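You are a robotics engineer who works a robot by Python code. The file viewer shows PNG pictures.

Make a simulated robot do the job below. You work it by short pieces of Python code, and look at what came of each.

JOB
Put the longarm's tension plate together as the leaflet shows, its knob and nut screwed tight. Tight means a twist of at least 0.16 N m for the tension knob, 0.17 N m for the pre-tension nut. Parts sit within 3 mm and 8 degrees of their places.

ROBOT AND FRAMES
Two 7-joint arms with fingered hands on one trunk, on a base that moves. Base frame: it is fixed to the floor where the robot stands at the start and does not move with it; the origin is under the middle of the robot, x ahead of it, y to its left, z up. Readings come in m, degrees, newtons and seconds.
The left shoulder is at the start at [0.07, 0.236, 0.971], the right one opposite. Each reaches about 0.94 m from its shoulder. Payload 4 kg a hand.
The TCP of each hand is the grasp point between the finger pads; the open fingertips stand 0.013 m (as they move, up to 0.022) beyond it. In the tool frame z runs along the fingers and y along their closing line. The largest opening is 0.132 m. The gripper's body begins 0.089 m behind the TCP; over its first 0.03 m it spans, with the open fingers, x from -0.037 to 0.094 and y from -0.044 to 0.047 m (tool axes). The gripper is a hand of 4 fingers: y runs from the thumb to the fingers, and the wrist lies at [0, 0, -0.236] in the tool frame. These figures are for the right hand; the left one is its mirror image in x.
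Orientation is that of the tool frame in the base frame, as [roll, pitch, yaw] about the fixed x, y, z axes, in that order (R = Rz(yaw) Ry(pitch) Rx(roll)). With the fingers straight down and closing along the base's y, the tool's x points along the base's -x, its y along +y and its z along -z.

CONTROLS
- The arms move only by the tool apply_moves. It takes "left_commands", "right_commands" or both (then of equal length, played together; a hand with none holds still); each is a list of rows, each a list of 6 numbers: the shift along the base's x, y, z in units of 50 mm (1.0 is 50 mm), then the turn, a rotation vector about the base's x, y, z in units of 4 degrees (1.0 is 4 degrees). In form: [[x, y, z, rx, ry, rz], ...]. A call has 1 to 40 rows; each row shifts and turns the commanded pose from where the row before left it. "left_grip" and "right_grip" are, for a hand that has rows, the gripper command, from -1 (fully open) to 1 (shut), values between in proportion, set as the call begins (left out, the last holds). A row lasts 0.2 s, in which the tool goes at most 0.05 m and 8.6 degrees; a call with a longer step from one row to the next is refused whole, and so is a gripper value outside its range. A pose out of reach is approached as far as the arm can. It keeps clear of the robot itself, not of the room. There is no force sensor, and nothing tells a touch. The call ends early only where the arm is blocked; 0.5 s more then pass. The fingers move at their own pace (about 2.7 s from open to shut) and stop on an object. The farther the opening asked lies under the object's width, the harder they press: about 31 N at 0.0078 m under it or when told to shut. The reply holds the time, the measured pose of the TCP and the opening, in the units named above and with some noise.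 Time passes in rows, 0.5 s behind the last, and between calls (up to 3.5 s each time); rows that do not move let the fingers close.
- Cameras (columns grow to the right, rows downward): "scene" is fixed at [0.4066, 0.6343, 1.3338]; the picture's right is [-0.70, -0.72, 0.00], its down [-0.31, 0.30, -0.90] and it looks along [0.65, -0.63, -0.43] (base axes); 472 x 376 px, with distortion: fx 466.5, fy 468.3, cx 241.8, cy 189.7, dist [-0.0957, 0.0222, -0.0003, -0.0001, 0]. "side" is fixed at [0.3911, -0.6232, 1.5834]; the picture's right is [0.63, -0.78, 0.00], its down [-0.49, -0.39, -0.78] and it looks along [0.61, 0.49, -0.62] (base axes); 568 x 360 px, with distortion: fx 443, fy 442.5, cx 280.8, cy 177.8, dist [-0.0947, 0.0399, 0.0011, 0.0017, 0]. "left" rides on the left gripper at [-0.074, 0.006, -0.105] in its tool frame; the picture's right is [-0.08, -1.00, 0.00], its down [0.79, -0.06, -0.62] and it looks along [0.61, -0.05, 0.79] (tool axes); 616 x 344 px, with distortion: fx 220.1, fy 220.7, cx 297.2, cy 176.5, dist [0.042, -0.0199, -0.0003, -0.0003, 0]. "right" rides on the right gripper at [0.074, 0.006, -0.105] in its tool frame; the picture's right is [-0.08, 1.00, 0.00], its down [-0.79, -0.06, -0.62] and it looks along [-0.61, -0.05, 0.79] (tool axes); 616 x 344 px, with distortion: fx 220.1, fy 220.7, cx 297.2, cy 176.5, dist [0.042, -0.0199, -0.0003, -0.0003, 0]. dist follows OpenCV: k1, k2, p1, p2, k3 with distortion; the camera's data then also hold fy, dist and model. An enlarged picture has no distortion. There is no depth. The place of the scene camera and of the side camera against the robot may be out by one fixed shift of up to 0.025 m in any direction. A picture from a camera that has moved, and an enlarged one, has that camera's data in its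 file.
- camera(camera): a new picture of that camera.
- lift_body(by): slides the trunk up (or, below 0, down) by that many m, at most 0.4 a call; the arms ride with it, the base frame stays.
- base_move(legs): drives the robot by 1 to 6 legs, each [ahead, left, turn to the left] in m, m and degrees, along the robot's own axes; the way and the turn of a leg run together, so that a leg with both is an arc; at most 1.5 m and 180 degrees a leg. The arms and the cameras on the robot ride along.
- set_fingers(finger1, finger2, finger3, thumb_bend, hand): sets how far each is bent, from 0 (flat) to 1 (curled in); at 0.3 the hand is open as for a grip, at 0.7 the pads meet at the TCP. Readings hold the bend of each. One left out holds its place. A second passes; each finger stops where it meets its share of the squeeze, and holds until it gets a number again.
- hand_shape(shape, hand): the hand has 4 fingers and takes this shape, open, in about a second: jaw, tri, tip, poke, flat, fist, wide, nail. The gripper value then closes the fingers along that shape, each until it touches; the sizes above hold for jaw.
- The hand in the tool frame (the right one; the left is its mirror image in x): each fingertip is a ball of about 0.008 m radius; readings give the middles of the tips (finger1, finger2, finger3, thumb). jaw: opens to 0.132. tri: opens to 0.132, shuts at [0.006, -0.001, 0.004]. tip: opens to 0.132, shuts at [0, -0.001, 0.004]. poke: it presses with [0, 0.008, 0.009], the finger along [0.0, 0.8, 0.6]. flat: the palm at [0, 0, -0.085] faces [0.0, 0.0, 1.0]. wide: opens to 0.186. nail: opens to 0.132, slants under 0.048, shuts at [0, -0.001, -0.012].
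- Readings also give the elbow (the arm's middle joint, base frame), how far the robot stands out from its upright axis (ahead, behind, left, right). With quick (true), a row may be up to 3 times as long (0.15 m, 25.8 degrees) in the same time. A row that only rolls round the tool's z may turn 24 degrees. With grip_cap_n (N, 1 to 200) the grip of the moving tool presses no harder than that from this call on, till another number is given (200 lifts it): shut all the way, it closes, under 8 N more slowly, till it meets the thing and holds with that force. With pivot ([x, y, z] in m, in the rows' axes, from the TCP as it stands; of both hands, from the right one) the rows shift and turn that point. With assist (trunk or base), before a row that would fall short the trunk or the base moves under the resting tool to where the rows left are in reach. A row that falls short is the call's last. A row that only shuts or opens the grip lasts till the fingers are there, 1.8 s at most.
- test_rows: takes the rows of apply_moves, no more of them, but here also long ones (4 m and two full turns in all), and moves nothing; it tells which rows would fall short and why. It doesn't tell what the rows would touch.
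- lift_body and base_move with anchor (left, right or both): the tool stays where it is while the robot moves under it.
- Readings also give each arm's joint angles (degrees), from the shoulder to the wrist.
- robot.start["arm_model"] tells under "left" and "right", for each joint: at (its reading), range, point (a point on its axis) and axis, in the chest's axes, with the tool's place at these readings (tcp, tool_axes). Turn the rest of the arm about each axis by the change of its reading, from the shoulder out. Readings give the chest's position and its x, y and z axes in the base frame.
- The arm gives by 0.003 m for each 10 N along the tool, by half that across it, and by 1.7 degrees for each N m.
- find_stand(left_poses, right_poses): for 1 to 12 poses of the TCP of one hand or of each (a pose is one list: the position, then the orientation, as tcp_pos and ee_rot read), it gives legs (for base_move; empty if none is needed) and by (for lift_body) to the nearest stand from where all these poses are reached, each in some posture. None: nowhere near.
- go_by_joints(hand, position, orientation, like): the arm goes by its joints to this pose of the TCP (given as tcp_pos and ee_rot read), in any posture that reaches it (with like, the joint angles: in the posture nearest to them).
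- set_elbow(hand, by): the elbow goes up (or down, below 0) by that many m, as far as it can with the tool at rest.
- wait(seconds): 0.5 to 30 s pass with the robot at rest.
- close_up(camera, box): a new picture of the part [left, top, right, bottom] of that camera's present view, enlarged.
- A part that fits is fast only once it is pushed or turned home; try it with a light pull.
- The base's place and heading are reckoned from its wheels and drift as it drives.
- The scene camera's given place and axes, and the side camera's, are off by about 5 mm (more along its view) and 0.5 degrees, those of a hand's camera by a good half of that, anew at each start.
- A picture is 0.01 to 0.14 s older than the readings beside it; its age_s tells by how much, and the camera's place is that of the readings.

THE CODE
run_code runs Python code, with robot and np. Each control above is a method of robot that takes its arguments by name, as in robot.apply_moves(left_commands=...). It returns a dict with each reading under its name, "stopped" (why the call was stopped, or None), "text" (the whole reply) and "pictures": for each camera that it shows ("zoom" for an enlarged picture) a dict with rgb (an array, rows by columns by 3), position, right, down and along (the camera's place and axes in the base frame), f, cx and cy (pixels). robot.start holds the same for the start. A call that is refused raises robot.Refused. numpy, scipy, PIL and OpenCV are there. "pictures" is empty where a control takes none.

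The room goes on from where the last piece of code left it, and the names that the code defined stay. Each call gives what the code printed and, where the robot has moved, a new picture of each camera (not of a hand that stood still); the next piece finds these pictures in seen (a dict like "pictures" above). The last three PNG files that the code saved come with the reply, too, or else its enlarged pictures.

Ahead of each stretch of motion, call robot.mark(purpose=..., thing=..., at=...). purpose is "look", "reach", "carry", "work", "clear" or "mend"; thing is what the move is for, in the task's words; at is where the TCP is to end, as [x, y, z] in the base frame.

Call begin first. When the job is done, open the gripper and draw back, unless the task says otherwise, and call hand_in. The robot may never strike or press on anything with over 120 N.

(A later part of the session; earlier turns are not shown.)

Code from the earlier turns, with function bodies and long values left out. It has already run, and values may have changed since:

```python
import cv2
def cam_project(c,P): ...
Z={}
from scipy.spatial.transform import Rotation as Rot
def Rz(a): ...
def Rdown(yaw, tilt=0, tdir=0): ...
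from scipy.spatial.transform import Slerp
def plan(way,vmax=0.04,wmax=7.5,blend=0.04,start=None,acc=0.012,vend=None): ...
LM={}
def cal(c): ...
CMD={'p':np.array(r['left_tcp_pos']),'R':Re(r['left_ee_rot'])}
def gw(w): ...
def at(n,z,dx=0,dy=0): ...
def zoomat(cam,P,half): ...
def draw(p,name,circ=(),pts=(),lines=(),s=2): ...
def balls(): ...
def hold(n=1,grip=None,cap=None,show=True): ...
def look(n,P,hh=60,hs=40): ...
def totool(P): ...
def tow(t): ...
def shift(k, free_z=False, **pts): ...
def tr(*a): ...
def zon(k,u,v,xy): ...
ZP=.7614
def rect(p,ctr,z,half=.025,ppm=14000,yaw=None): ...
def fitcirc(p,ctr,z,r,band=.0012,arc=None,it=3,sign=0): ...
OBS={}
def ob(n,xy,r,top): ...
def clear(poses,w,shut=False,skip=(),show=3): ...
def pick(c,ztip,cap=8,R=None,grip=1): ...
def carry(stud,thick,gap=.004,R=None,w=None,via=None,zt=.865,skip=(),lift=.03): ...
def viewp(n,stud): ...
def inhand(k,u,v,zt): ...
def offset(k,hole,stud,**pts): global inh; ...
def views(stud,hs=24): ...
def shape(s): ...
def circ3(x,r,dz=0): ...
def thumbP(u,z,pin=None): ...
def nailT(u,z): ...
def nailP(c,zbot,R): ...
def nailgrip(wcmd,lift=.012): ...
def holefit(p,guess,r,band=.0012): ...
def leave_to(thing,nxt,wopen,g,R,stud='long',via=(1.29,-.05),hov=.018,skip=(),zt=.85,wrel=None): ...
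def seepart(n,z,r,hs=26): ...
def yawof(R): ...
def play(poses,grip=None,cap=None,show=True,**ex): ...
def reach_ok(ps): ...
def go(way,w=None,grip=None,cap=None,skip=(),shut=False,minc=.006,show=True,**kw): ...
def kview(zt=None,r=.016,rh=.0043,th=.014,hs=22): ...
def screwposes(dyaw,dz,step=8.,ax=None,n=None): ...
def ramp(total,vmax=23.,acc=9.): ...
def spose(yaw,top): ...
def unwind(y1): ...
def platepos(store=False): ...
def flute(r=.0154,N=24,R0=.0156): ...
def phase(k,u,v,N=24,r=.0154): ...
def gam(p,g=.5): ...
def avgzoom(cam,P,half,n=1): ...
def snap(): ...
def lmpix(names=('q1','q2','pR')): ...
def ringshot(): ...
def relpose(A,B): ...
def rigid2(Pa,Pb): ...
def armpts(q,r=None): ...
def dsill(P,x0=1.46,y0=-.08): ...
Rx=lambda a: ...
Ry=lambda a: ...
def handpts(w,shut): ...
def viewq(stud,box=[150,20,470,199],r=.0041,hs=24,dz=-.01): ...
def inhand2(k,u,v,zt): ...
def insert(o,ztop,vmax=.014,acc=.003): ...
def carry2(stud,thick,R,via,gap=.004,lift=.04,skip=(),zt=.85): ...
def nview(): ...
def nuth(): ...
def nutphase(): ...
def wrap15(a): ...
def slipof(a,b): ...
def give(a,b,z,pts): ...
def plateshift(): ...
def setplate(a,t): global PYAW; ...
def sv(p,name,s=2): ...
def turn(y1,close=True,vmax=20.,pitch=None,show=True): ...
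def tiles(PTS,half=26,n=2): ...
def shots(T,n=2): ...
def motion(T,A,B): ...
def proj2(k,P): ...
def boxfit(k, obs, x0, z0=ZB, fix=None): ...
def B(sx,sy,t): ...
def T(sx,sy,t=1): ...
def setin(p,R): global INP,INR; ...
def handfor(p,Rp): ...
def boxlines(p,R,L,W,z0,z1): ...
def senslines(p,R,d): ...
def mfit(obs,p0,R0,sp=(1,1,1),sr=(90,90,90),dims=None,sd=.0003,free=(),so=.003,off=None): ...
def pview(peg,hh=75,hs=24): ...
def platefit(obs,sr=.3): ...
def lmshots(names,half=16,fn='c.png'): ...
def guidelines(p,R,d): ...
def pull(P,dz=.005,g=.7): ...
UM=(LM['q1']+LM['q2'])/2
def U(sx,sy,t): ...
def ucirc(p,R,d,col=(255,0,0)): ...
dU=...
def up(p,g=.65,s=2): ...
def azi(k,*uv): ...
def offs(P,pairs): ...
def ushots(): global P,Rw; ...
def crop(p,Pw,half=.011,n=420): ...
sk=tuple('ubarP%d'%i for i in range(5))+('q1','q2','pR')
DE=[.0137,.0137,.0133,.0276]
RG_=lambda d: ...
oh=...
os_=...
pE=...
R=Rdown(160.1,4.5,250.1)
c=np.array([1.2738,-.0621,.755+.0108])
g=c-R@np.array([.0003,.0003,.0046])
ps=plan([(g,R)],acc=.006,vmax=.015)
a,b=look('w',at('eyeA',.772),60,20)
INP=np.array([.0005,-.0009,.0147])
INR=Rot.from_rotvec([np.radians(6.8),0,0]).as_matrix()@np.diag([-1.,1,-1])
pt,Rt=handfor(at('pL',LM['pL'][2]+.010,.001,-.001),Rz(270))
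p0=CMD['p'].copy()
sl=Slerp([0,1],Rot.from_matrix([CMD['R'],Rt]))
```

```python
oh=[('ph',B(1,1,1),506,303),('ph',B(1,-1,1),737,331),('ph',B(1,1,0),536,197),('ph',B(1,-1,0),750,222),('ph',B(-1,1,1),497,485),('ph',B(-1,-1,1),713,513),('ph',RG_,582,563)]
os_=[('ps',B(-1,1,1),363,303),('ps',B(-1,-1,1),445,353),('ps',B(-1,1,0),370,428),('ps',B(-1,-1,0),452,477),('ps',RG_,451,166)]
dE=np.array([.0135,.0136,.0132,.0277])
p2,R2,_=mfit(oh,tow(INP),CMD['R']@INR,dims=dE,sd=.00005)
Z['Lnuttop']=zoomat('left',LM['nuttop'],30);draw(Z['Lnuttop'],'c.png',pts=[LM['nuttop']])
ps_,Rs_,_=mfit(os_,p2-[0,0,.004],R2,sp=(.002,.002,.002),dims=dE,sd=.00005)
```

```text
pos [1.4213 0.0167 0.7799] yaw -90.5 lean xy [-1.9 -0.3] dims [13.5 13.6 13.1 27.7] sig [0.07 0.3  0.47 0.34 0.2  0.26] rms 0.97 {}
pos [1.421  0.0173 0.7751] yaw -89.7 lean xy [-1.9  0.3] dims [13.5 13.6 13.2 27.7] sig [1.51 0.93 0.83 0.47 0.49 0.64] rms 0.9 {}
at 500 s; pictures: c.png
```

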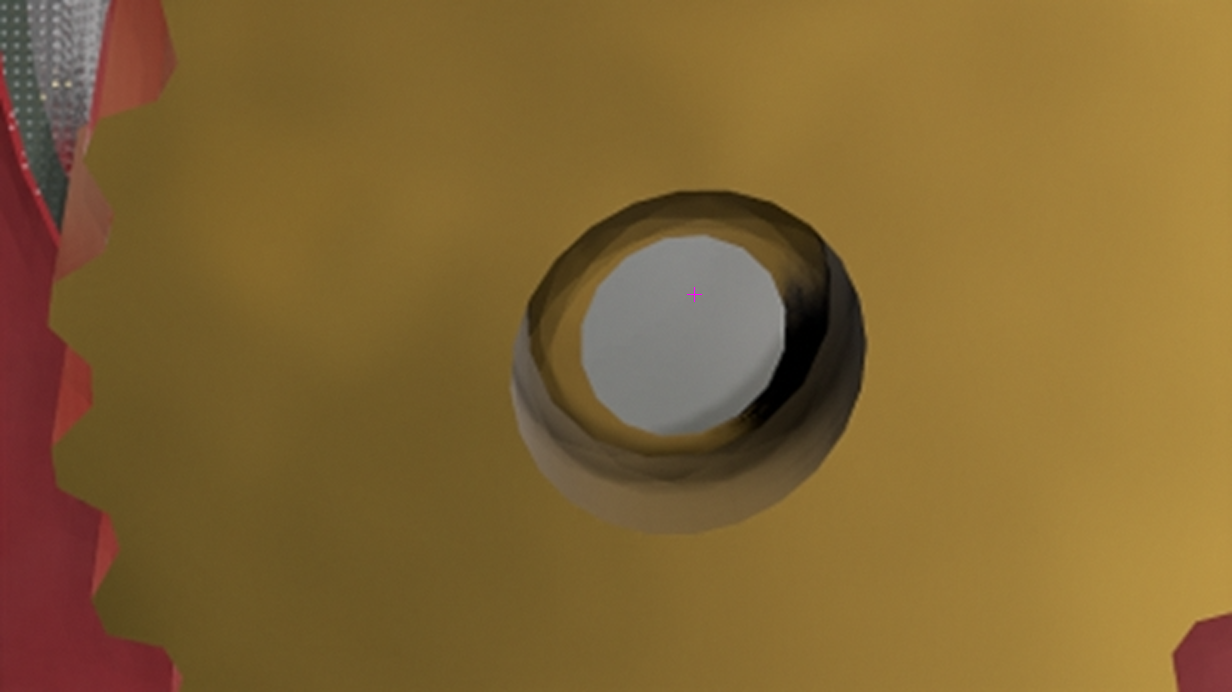

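```python
F,FR=platefit([('Lnuttop',LM['nuttop'],689,362,2),('ph',at('pL',ZP,0,-.00275),684,174,2)],sr=.2)
print('part - peg',((p2-F(LM['pL']))*1e3).round(2),'scene',((ps_-LM['pL']-[-.0005,.0002,0])*1e3).round(2))
o=LM['pL']-F(LM['pL'])+[-.0005,.0002,0]
p2,R2,_=mfit(oh+os_,p2,R2,dims=dE,sd=.00005,off={'ps':o},free=('ps',),so=.0004)
print('part - peg',((p2-F(LM['pL']))*1e3).round(2))
setin(p2,R2)
pt,Rt=handfor(F(LM['pL'])+[0,0,.0008],FR@Rz(270))
robot.mark(purpose='work',thing='eyelet',at=(pt-[0,0,.0125]).round(4).tolist())
ps=plan([(pt,Rt)],acc=.003,vmax=.003,wmax=3)+[(pt-[0,0,z],Rt) for z in (.0017,.004,.0065,.0076)];assert reach_ok(ps);play(ps)
def eyelines(p,R): 
    t=np.linspace(0,2*np.pi,20);P=[p+R@np.array([0,.0052*np.cos(a),dE[3]+.0052*np.sin(a)]) for a in t]
    return boxlines(p,R,dE[0],dE[1],0,dE[2])+list(zip(P[:-1],P[1:]))
def eview(peg,yaw):
    pview(peg,60,16);draw(Z['ph'],'a.png',lines=eyelines(tow(INP),CMD['R']@INR));draw(Z['ps'],'b.png',lines=eyelines(at(peg,ZP,-.0005,.0002),Rz(yaw)))
eview('pL',270)
Z['Lnuttop']=zoomat('left',F(LM['nuttop']),30);draw(Z['Lnuttop'],'c.png',pts=[F(LM['nuttop'])])
```

```text
shift mm [0.07 0.82 1.6 ] rot [-0.01 -0.02 -0.03] res mm [0.03 0.03]
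part - peg [ 1.18 -2.66  8.62] scene [ 1.45 -1.54  5.48]
pos [1.4215 0.0176 0.7785] yaw -90.4 lean xy [-1.7  0.2] dims [13.5 13.7 13.1 27.8] sig [0.06 0.25 0.39 0.28 0.18 0.24] rms 1.11 {'ps': array([-0.2,  0.4, -1.6])}
part - peg [ 1.3  -1.78  7.21]
in hand [ 0.0005 -0.0007  0.0159] axes [[-1.0, -0.007, 0.004], [-0.007, 0.996, 0.088], [-0.004, 0.088, -0.996]]
t 501.8 tcp [1.4176 0.0165 0.7781] err mm [-1.8 -2.3 -2.3] rot err [ 0.1 -0.2 -0.1] w 0.0085 q [-25.0, 106.0, -19.0, 48.0, -58.0, 38.0, 111.0] elbow [ 1.1  -0.05  1.15] chest z 1.0818
  tips [[-0.0236, 0.0092, 0.0038], [-0.0004, 0.0145, 0.0054], [0.0228, 0.0085, 0.0034], [-0.0001, -0.0137, 0.0028]]
at 502 s; pictures: scene, left, side, a.png, b.png, c.png
```

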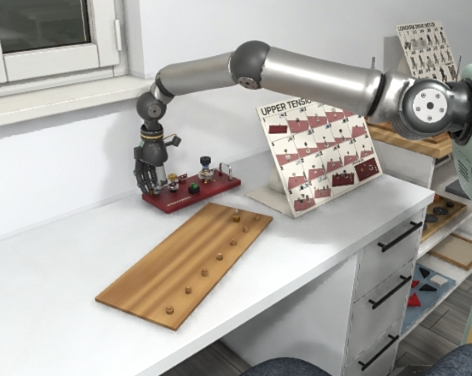

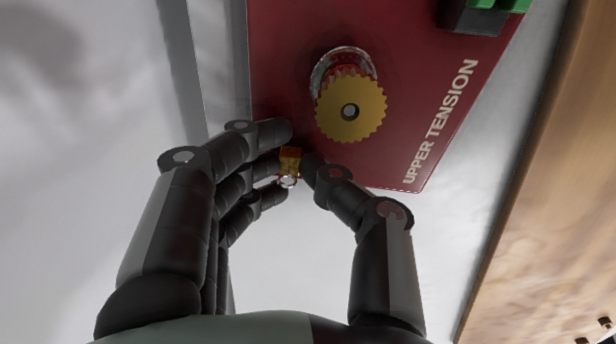

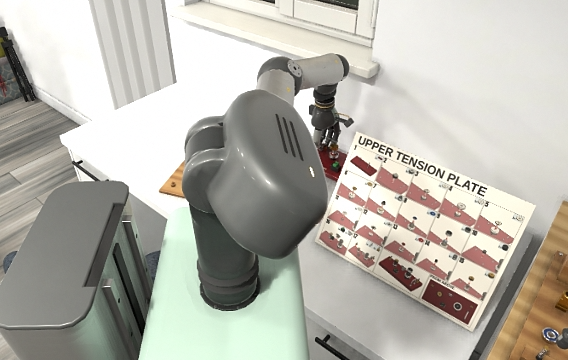

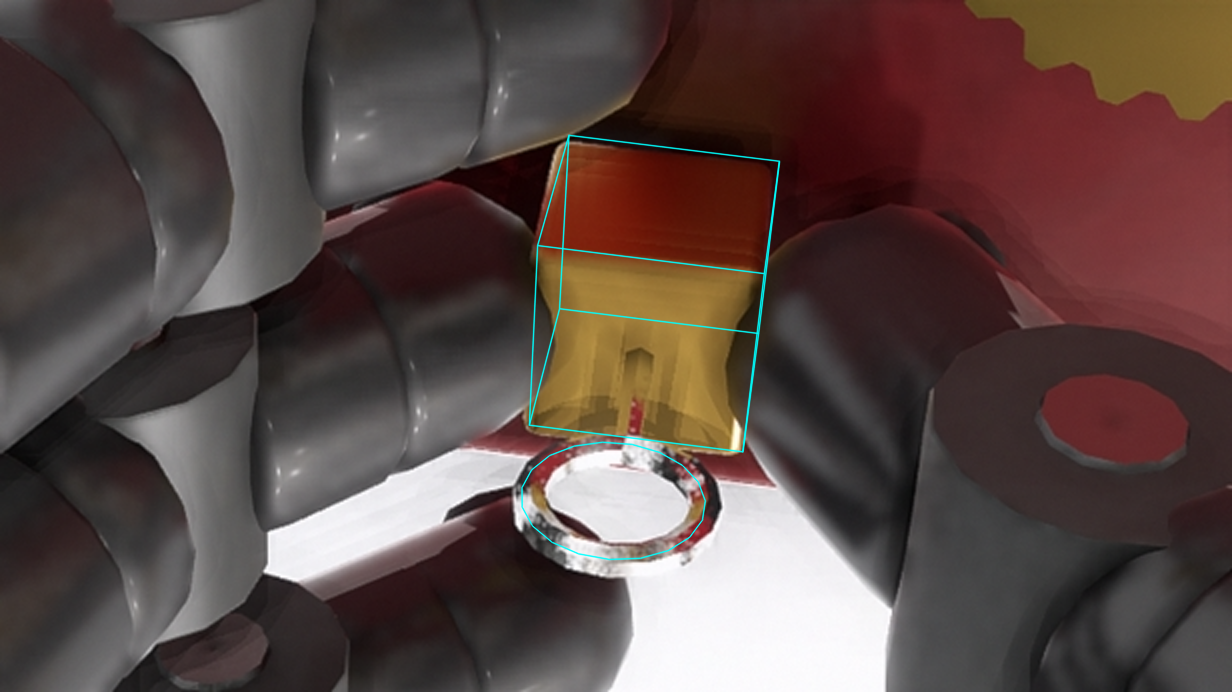

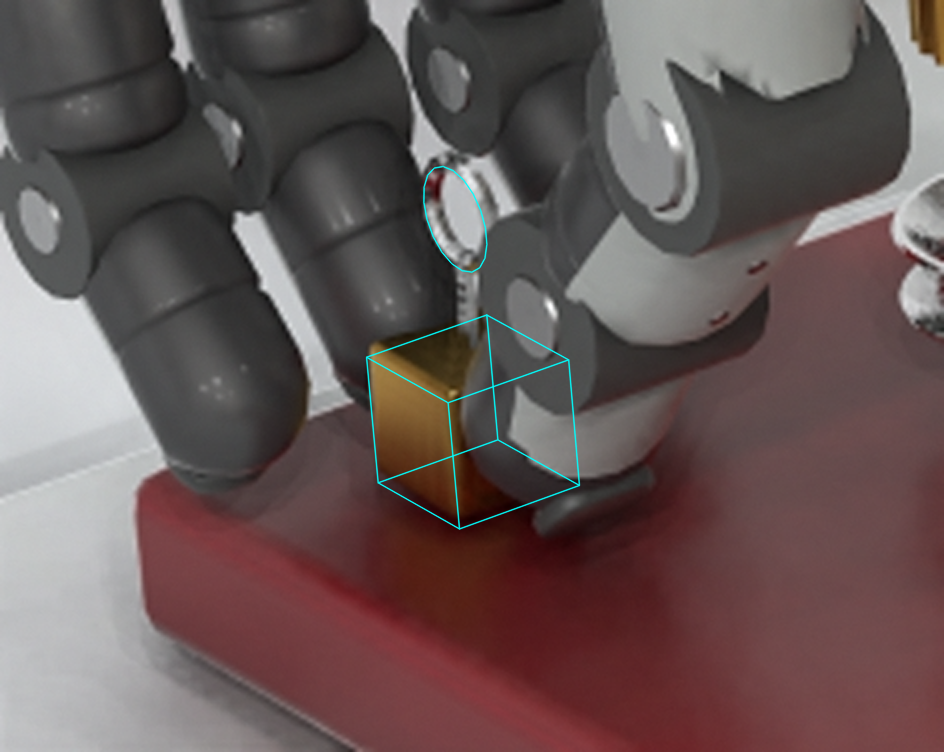

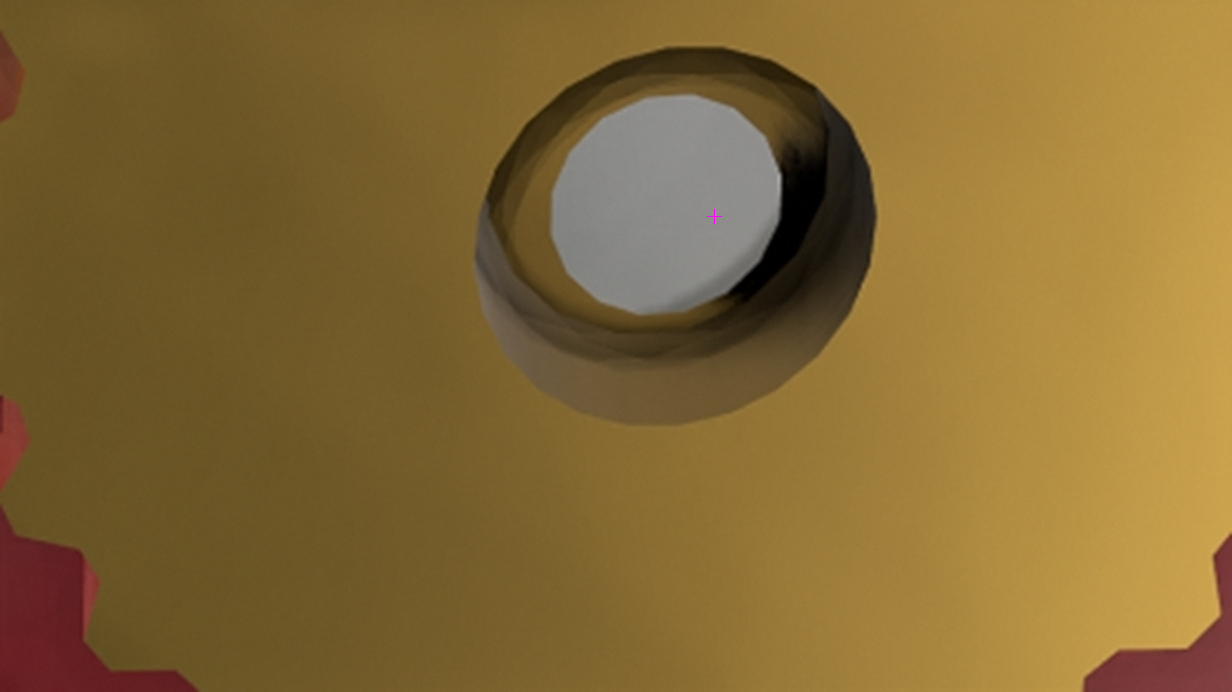

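```python
p0=CMD['p'].copy();play([(p0+np.array([0,-.0008,-.0042])*k,CMD['R']) for k in (.35,.75,1)])
eview('pL',270)
```

```text
t 502.8 tcp [1.4195 0.0177 0.7747] err mm [ 0.1 -0.3 -1.5] rot err [ 0.1 -0.2 -0.1] w 0.0091 q [-26.0, 106.0, -18.0, 48.0, -57.0, 38.0, 112.0] elbow [ 1.1  -0.06  1.15] chest z 1.0809
  tips [[-0.0231, 0.0085, 0.0034], [0.001, 0.0146, 0.0043], [0.0228, 0.0085, 0.0034], [0.0004, -0.0133, 0.0028]]
at 503 s; pictures: scene, side, a.png, b.png
```

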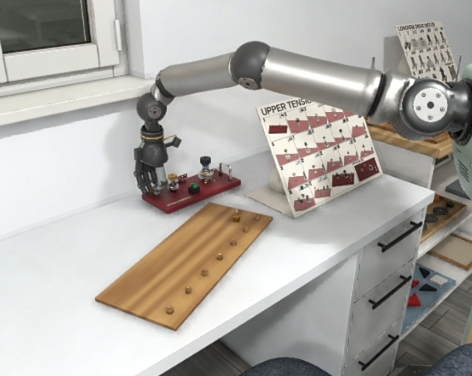

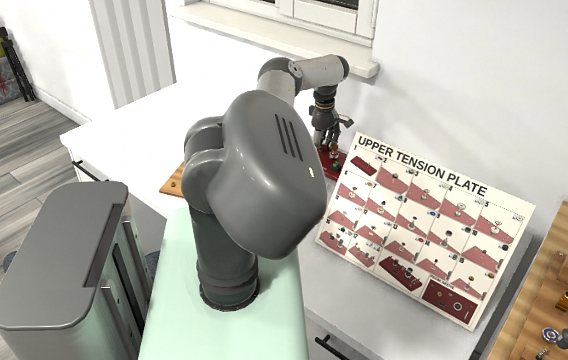

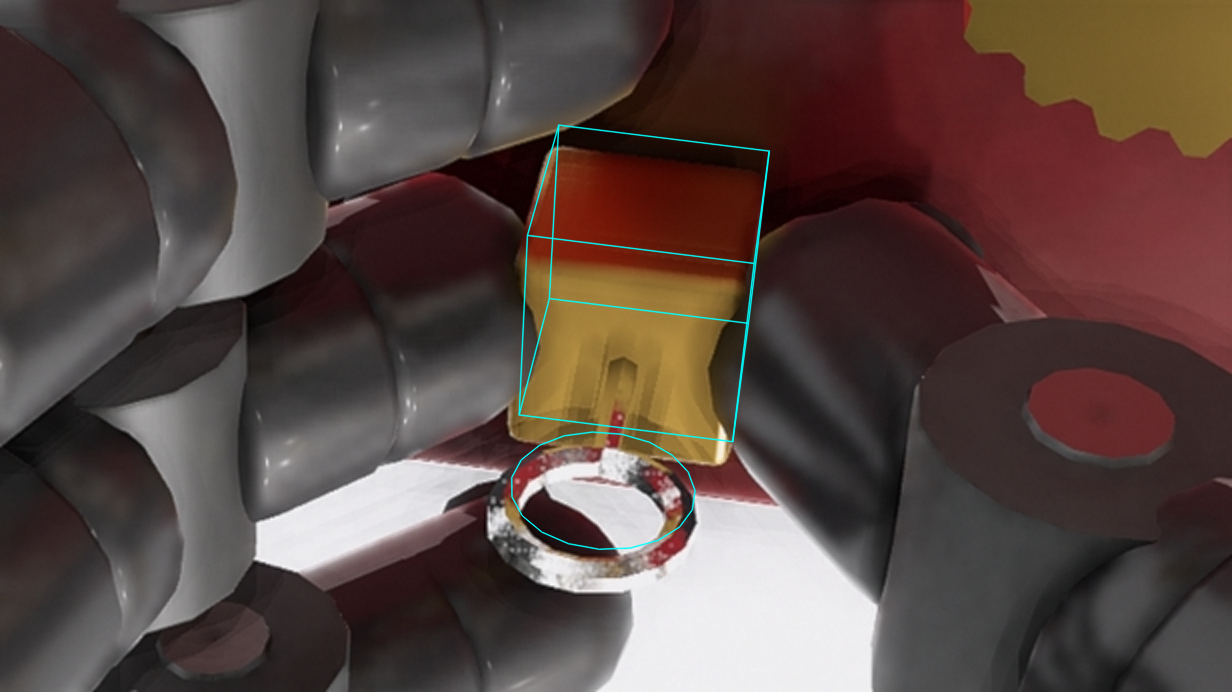

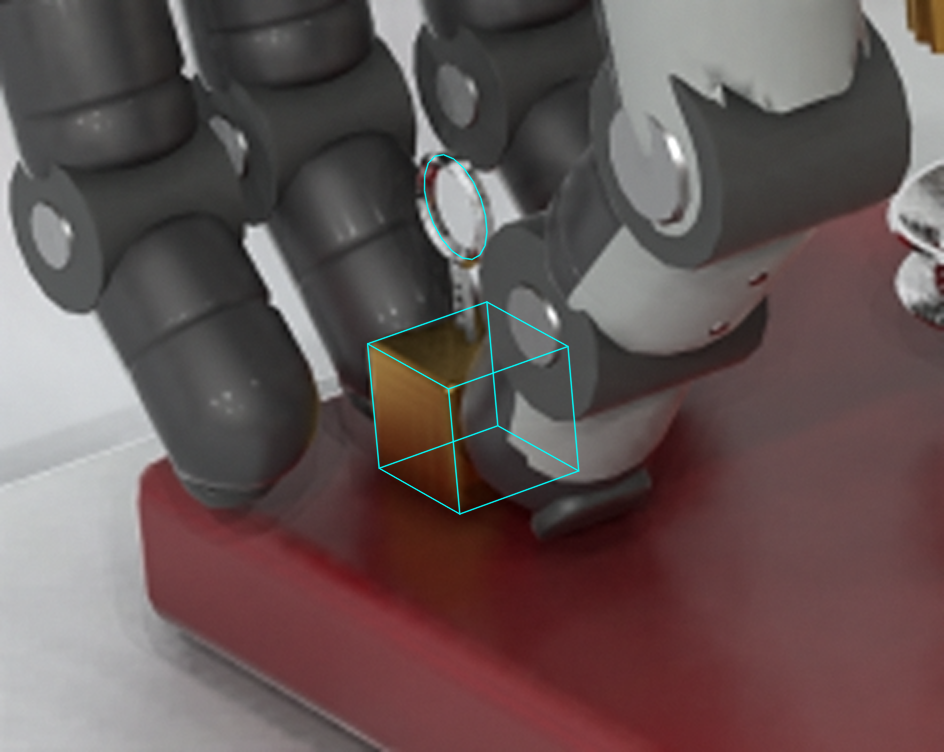

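```python
pull(at('pL',.775),dz=.0042,g=.8)
Z['ph']=zoomat('left',at('pL',.78),60);draw(Z['ph'],'a.png',lines=eyelines(tow(INP),CMD['R']@INR))
```

```text
t 503.8 tcp [1.4182 0.0174 0.7779] err mm [-1.2 -0.6 -2.5] rot err [ 0.1 -0.  -0.1] w 0.0072 q [-25.0, 106.0, -19.0, 48.0, -58.0, 38.0, 112.0] elbow [ 1.1  -0.05  1.15] chest z 1.0803
  tips [[-0.022, 0.0089, 0.0054], [-0.0003, 0.0137, 0.0063], [0.0228, 0.0085, 0.0034], [-0.0007, -0.0122, 0.0046]]
at 504 s; pictures: scene, side, b.png, a.png
```

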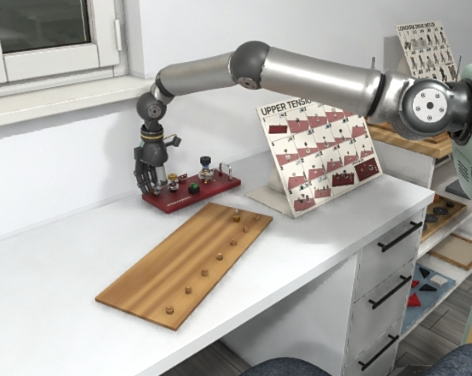

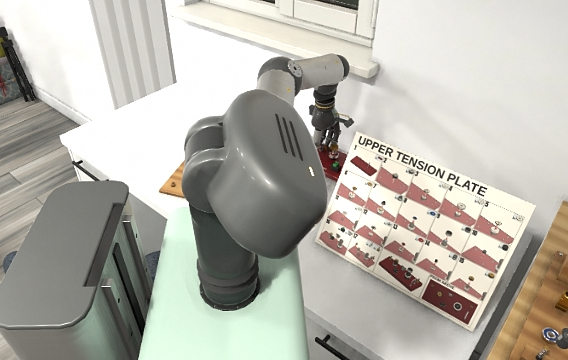

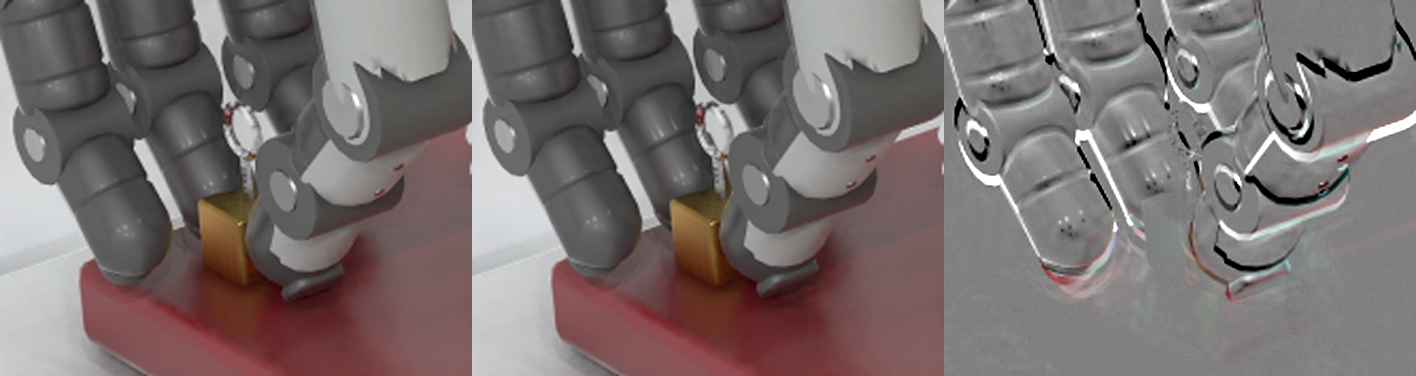

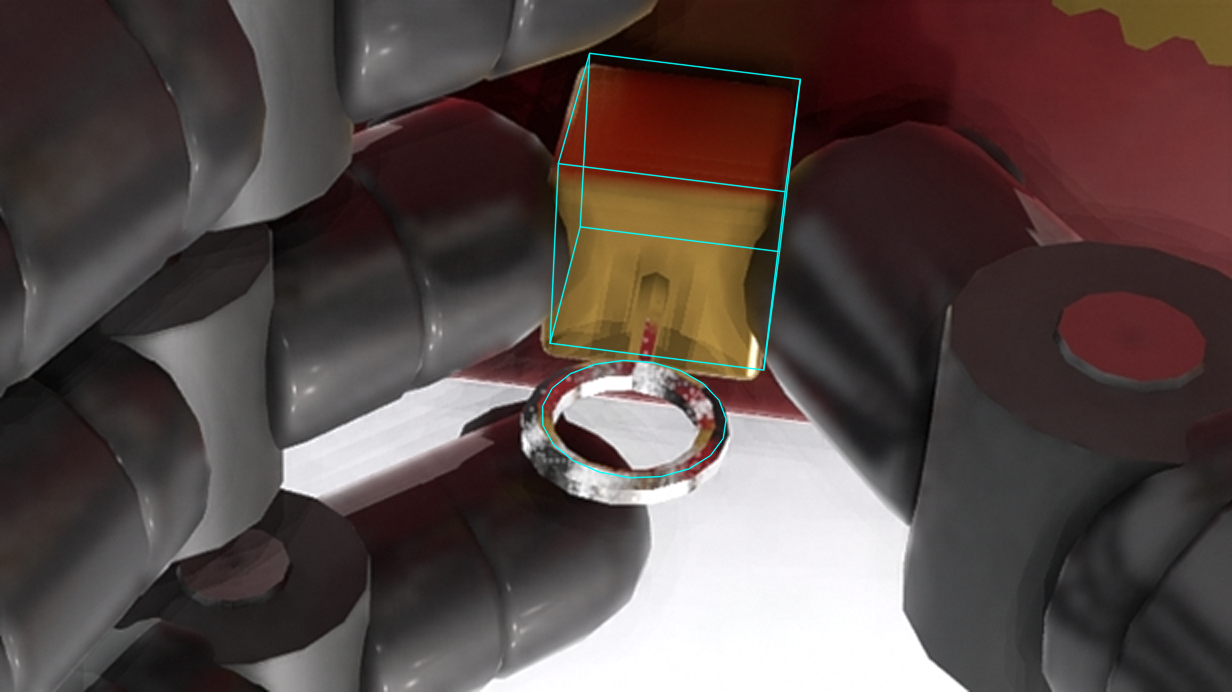

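```python
def avgzoom(cam,P,half,n=6):
    p=zoomat(cam,P,half);c=cal(robot.camera(camera=cam)['pictures'][cam]);acc=[p['rgb'].astype(np.float32)]
    for k in range(n-1):
        q=zoomat(cam,P,half)
        if abs(q['cx']-p['cx'])<1e-6 and abs(q['cy']-p['cy'])<1e-6:acc.append(q['rgb'].astype(np.float32))
    p=dict(p);p['rgb']=np.mean(acc,0).astype(np.uint8);return p
def prof(p,xy,z0,z1,half=.010):
    c=cal(p);d=np.array(xy[:2])-c['position'][:2];d/=np.linalg.norm(d);n=np.array([-d[1],d[0]]);s=np.linspace(-half,half,401);zs=np.linspace(z0,z1,30)
    P=np.array([[*(np.array(xy[:2])+a*n),z] for z in zs for a in s]);uv=cam_project(c,P).astype(np.float32).reshape(30,-1,2)
    return s*1e3,cv2.remap(p['rgb'].astype(np.float32),uv[...,0],uv[...,1],cv2.INTER_CUBIC).mean(0)
def edges(s,v,r,b=.7):
    g=np.linalg.norm(np.gradient(cv2.GaussianBlur(v,(1,0),0,sigmaY=2),axis=0),axis=1);out=[]
    for e in (-r,r):
        m=abs(s-e)<b;w=np.clip(g[m]-.6*g[m].max(),0,None);out.append((s[m]*w).sum()/w.sum())
    return round(float(np.mean(out)),2),round(float(out[1]-out[0]),2)
Z['un']=avgzoom('scene',np.array([UM[0]+.01,UM[1],.782]),18)
for q in ('q1','q2'):
    xy=LM[q][:2]+[-.0005,.0002]
    print(q,'pin',edges(*prof(Z['ps2'],xy,ZP+.001,ZP+.006),.0025e3),'foot low',edges(*prof(Z['un'],xy,ZP+.002,ZP+.007),6.),'foot high',edges(*prof(Z['un'],xy,ZP+.009,ZP+.015),6.),'leg',edges(*prof(Z['un'],xy,ZP+.022,ZP+.032),3.5))
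xy=LM['pR'][:2]+[-.0005,.0002]
print('pR then/now',edges(*prof(Z['ps2'],xy,ZP+.002,ZP+.007),3.9),edges(*prof(Z['un'],xy,ZP+.002,ZP+.007),3.9))
draw(gam(Z['un'],.8),'a.png',lines=ucirc(np.array([UM[0]-.0005,UM[1]+.0002,ZP]),Rz(90.1),dU));sv(gam(Z['un'],.8),'b.png',3)
```

```text
q1 pin (0.12, 5.05) foot low (-0.06, 11.92) foot high (-0.27, 11.6) leg (-0.34, 6.34)
q2 pin (0.17, 5.03) foot low (-0.07, 12.01) foot high (-0.14, 12.03) leg (-0.2, 6.43)
pR then/now (0.21, 7.61) (0.2, 7.64)
at 504 s; pictures: a.png, b.png
```

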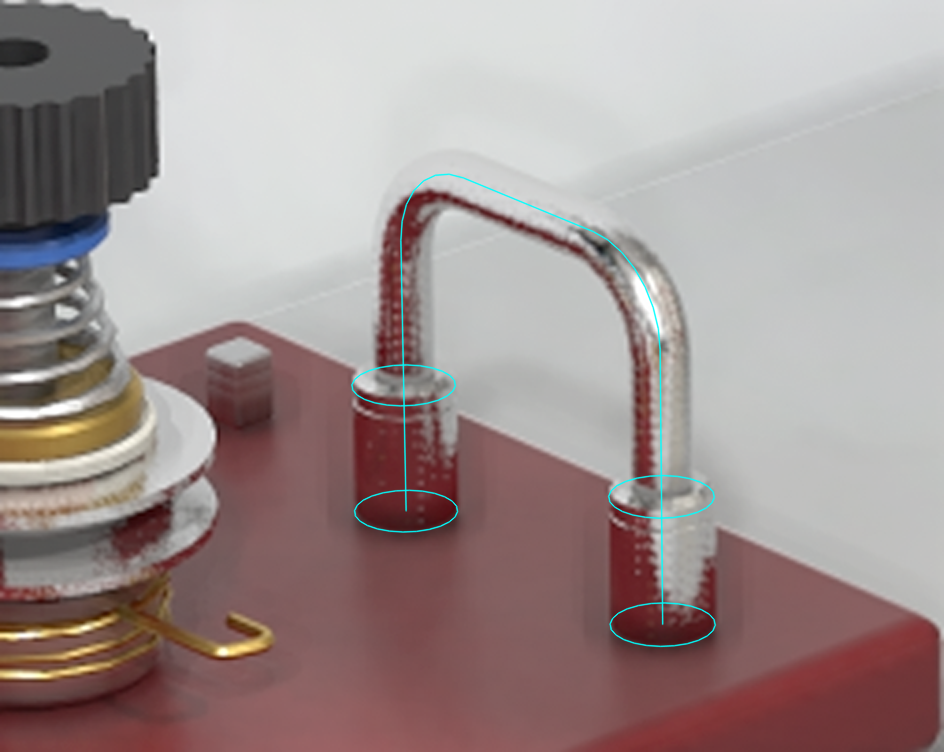

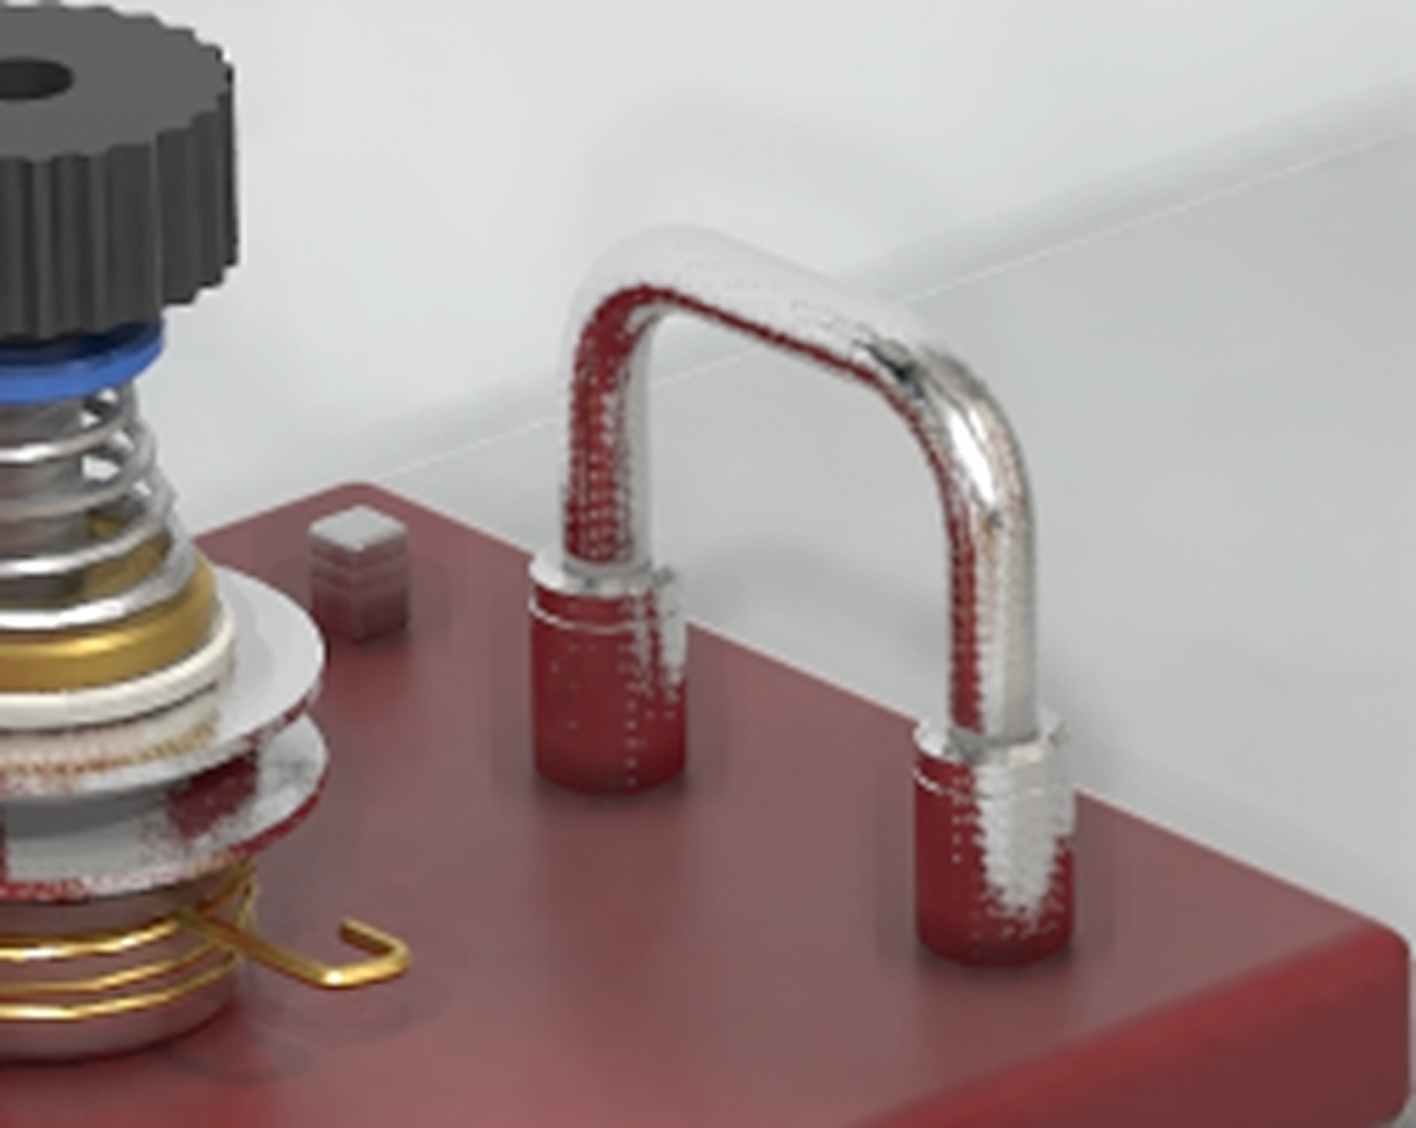

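```python
robot.mark(purpose='clear',thing='eyelet',at=(CMD['p']+[0,0,.06]).round(4).tolist())
hold(1,grip=gw(.028),show=False)
ob('eyeL',LM['pL'],.009,.7955)
R=Rdown(270.1,2,0.1);g=np.array([UM[0]+.001,UM[1]-.001,ZP+.004+.0245])-R@np.array([.0008,.001,.0048]);print(g)
print(clear([(g+[0,0,z],R) for z in (0,.01,.02,.04)],.066,False,sk),clear([(g+[0,0,z],R) for z in (0,.01,.02,.04)],.04,False,sk))
p0=CMD['p'].copy();R0=CMD['R'].copy()
robot.mark(purpose='mend',thing='U-bar',at=g.round(4).tolist())
go([(p0+[-.003,0,.085],R0),(g+[0,0,.078],R),(g+[0,0,.012],R)],w=.066,grip=gw(.066),skip=sk+('eyeL','pL'),blend=.035,minc=.003)
a,b=look('w',np.array([UM[0],UM[1],.785]),90,24);draw(a,'a.png',balls());draw(b,'b.png',balls())
Z['chk']=zoomat('scene',at('pL',.775),14);draw(Z['chk'],'c.png',lines=eyelines(at('pL',ZP,-.0005,.0002),Rz(270)))
```

```text
[ 1.36439179 -0.20244302  0.79466218]
[('Lstack', 11.4, 'f'), ('Lstack2', 17.2, 'f'), ('long', 29.2, 'f')] [('Lstack', 7.0, 'f'), ('Lstack2', 12.8, 'f'), ('long', 24.8, 'f')]
rows 13 clear [('Lstack', 16.0, 'f'), ('Lstack2', 17.2, 'f'), ('sill', 27.1, 'body')]
t 508.1 tcp [ 1.363  -0.2034  0.8045] err mm [-1.4 -1.  -2.2] rot err [ 0.2 -0.1 -0.1] w 0.0652 q [-22.0, 114.0, -2.0, 81.0, -66.0, 24.0, 140.0] elbow [ 1.1  -0.08  1.2 ] chest z 1.0808
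  tips [[-0.0229, 0.0404, 0.0058], [-0.0003, 0.0397, 0.0052], [0.0227, 0.0407, 0.0056], [-0.0002, -0.042, 0.004]]
at 508 s; pictures: scene, left, side, a.png, b.png, c.png
```

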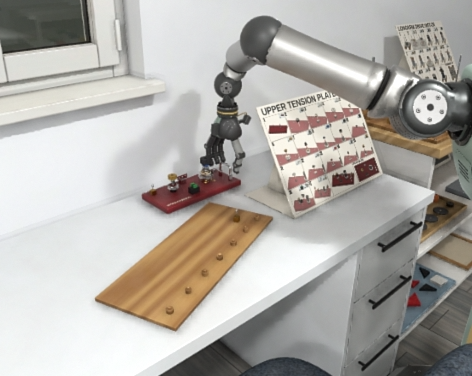

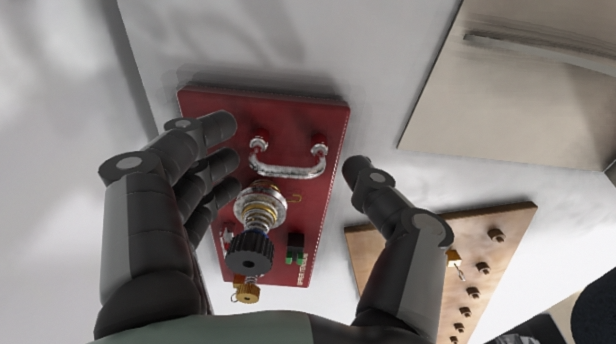

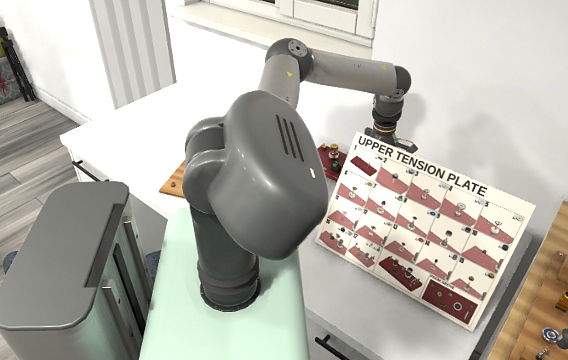

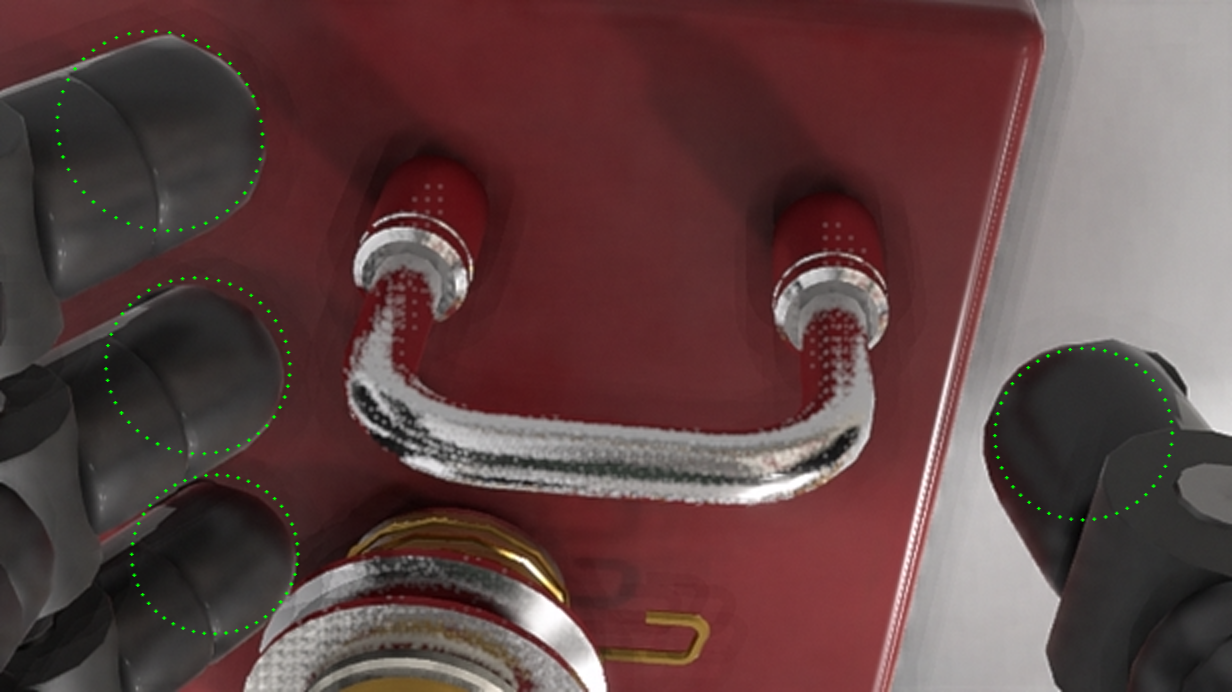

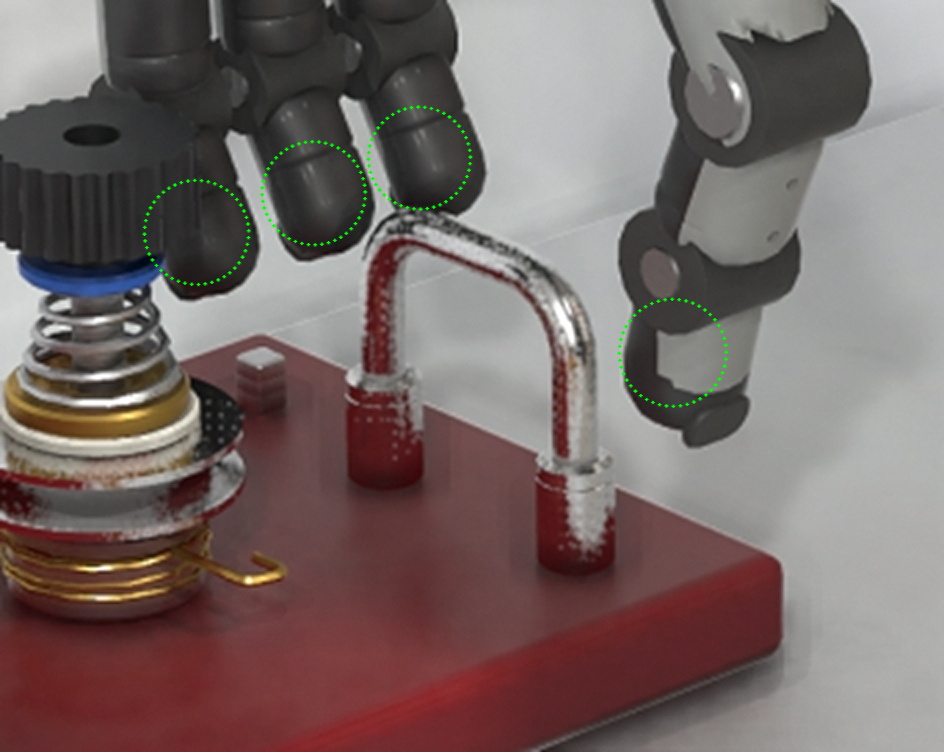

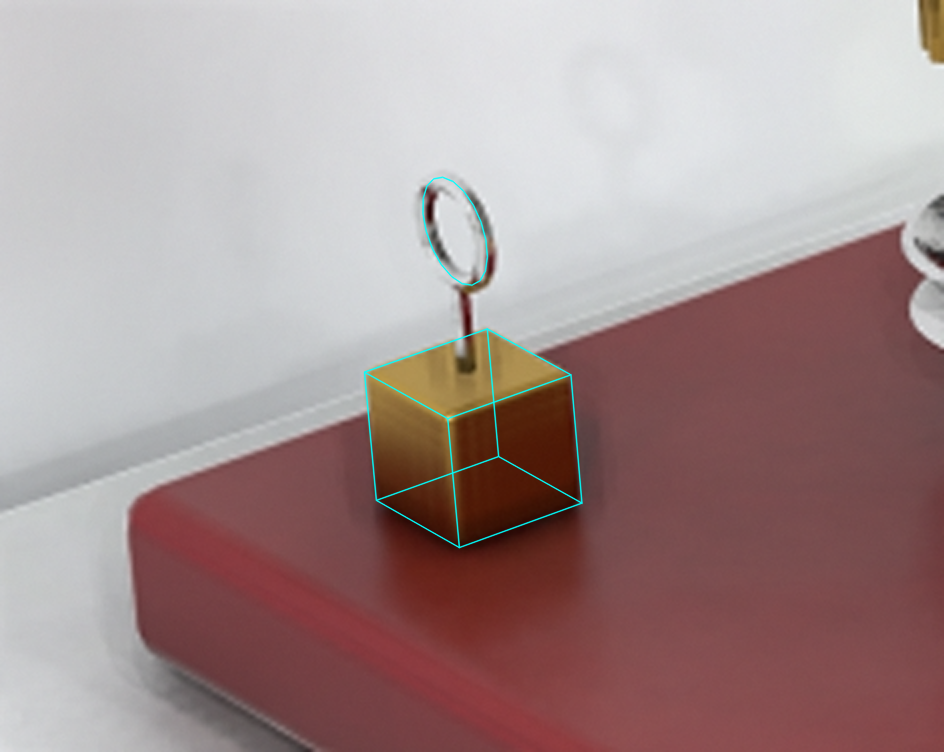

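```python
oh=[('wh',U(0,1,1),411.5,277),('wh',U(0,-1,1),830.5,316),('wh',U(1,1,0),437,156),('wh',U(1,-1,0),833,192),('wh',U(0,0,2),613,461)]
p2,R2,_=mfit(oh,np.array([UM[0],UM[1],ZP+.004]),Rz(270.1),sp=(1,1,.0012),sr=(.2,.2,2),dims=dU,sd=.00005);print(totool(p2),(p2-[UM[0],UM[1],ZP])*1e3)
lmshots(['nuttop','knobtop'],half=30)
```

```text
pos [ 1.3668 -0.2006  0.7644] yaw -90.4 lean xy [-0.6 -0. ] dims [43.9  6.  15.9 44.9] sig [0.09 0.26 0.45 0.17 0.35 0.29] rms 1.85 {}
[0.00179532 0.00092202 0.04235513] [ 2.23097989 -0.00253386  2.96502888]
at 508 s; pictures: c.png
```

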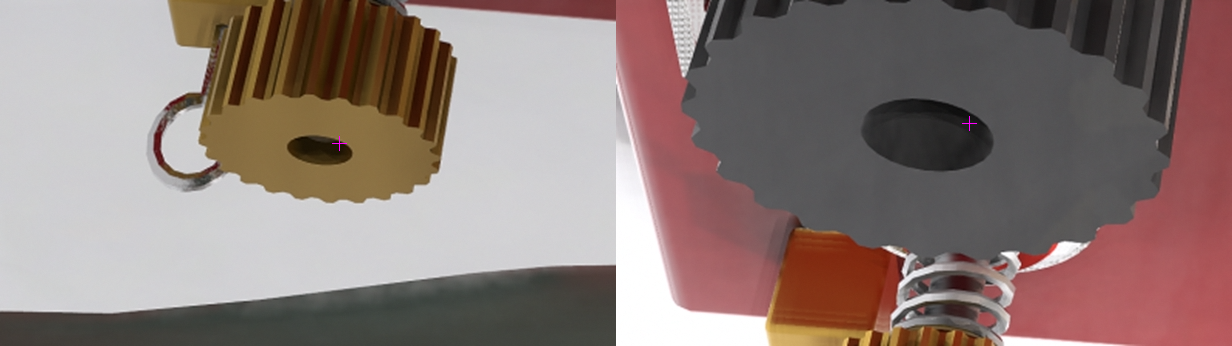

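```python
F,FR=platefit([('Lnuttop',LM['nuttop'],320,150,1),('Lknobtop',LM['knobtop'],311,135,1),('wh',at('q1',ZP+.0159,0,-.0002),411.5,277,2),('wh',at('q2',ZP+.0159,0,-.0002),830.5,316,2)])
pU2=(F(np.array([UM[0],UM[1]-.0002,ZP]))+p2)/2;print(pU2)
R=Rdown(270.0,2,0.0);g=pU2+[0,0,.0245]-R@np.array([.0006,.001,.0048]);print(g)
ps=plan([(g,R)],acc=.005,vmax=.01);assert reach_ok(ps);play(ps,show=False)
hold(2,grip=gw(.0405),cap=22)
a,b=look('w',np.array([UM[0],UM[1],.785]),90,24);draw(a,'a.png',balls(),lines=ucirc(pU2,Rz(270),dU));draw(b,'b.png',lines=ucirc(np.array([UM[0]-.0005,UM[1]+.0002,ZP]),Rz(90.1),dU),pts=[LM['pR']+[-.0005,.0002,0]])
```

```text
shift mm [2.46 0.32 3.06] rot [-0.1   0.22  0.22] res mm [0.1  0.11 0.12 0.12]
[ 1.36681248 -0.20062039  0.7644132 ]
[ 1.36564558 -0.20122039  0.79367538]
t 510.6 tcp [ 1.3637 -0.2018  0.7911] err mm [-1.9 -0.6 -2.6] rot err [0.1 0.1 0. ] w 0.0398 q [-24.0, 113.0, -2.0, 81.0, -65.0, 23.0, 140.0] elbow [ 1.1  -0.08  1.19] chest z 1.0809
  tips [[-0.0229, 0.0218, 0.0043], [0.0002, 0.0346, 0.0058], [0.0223, 0.023, 0.0037], [-0.0004, -0.0295, 0.0031]]
at 511 s; pictures: scene, left, side, a.png, b.png
```

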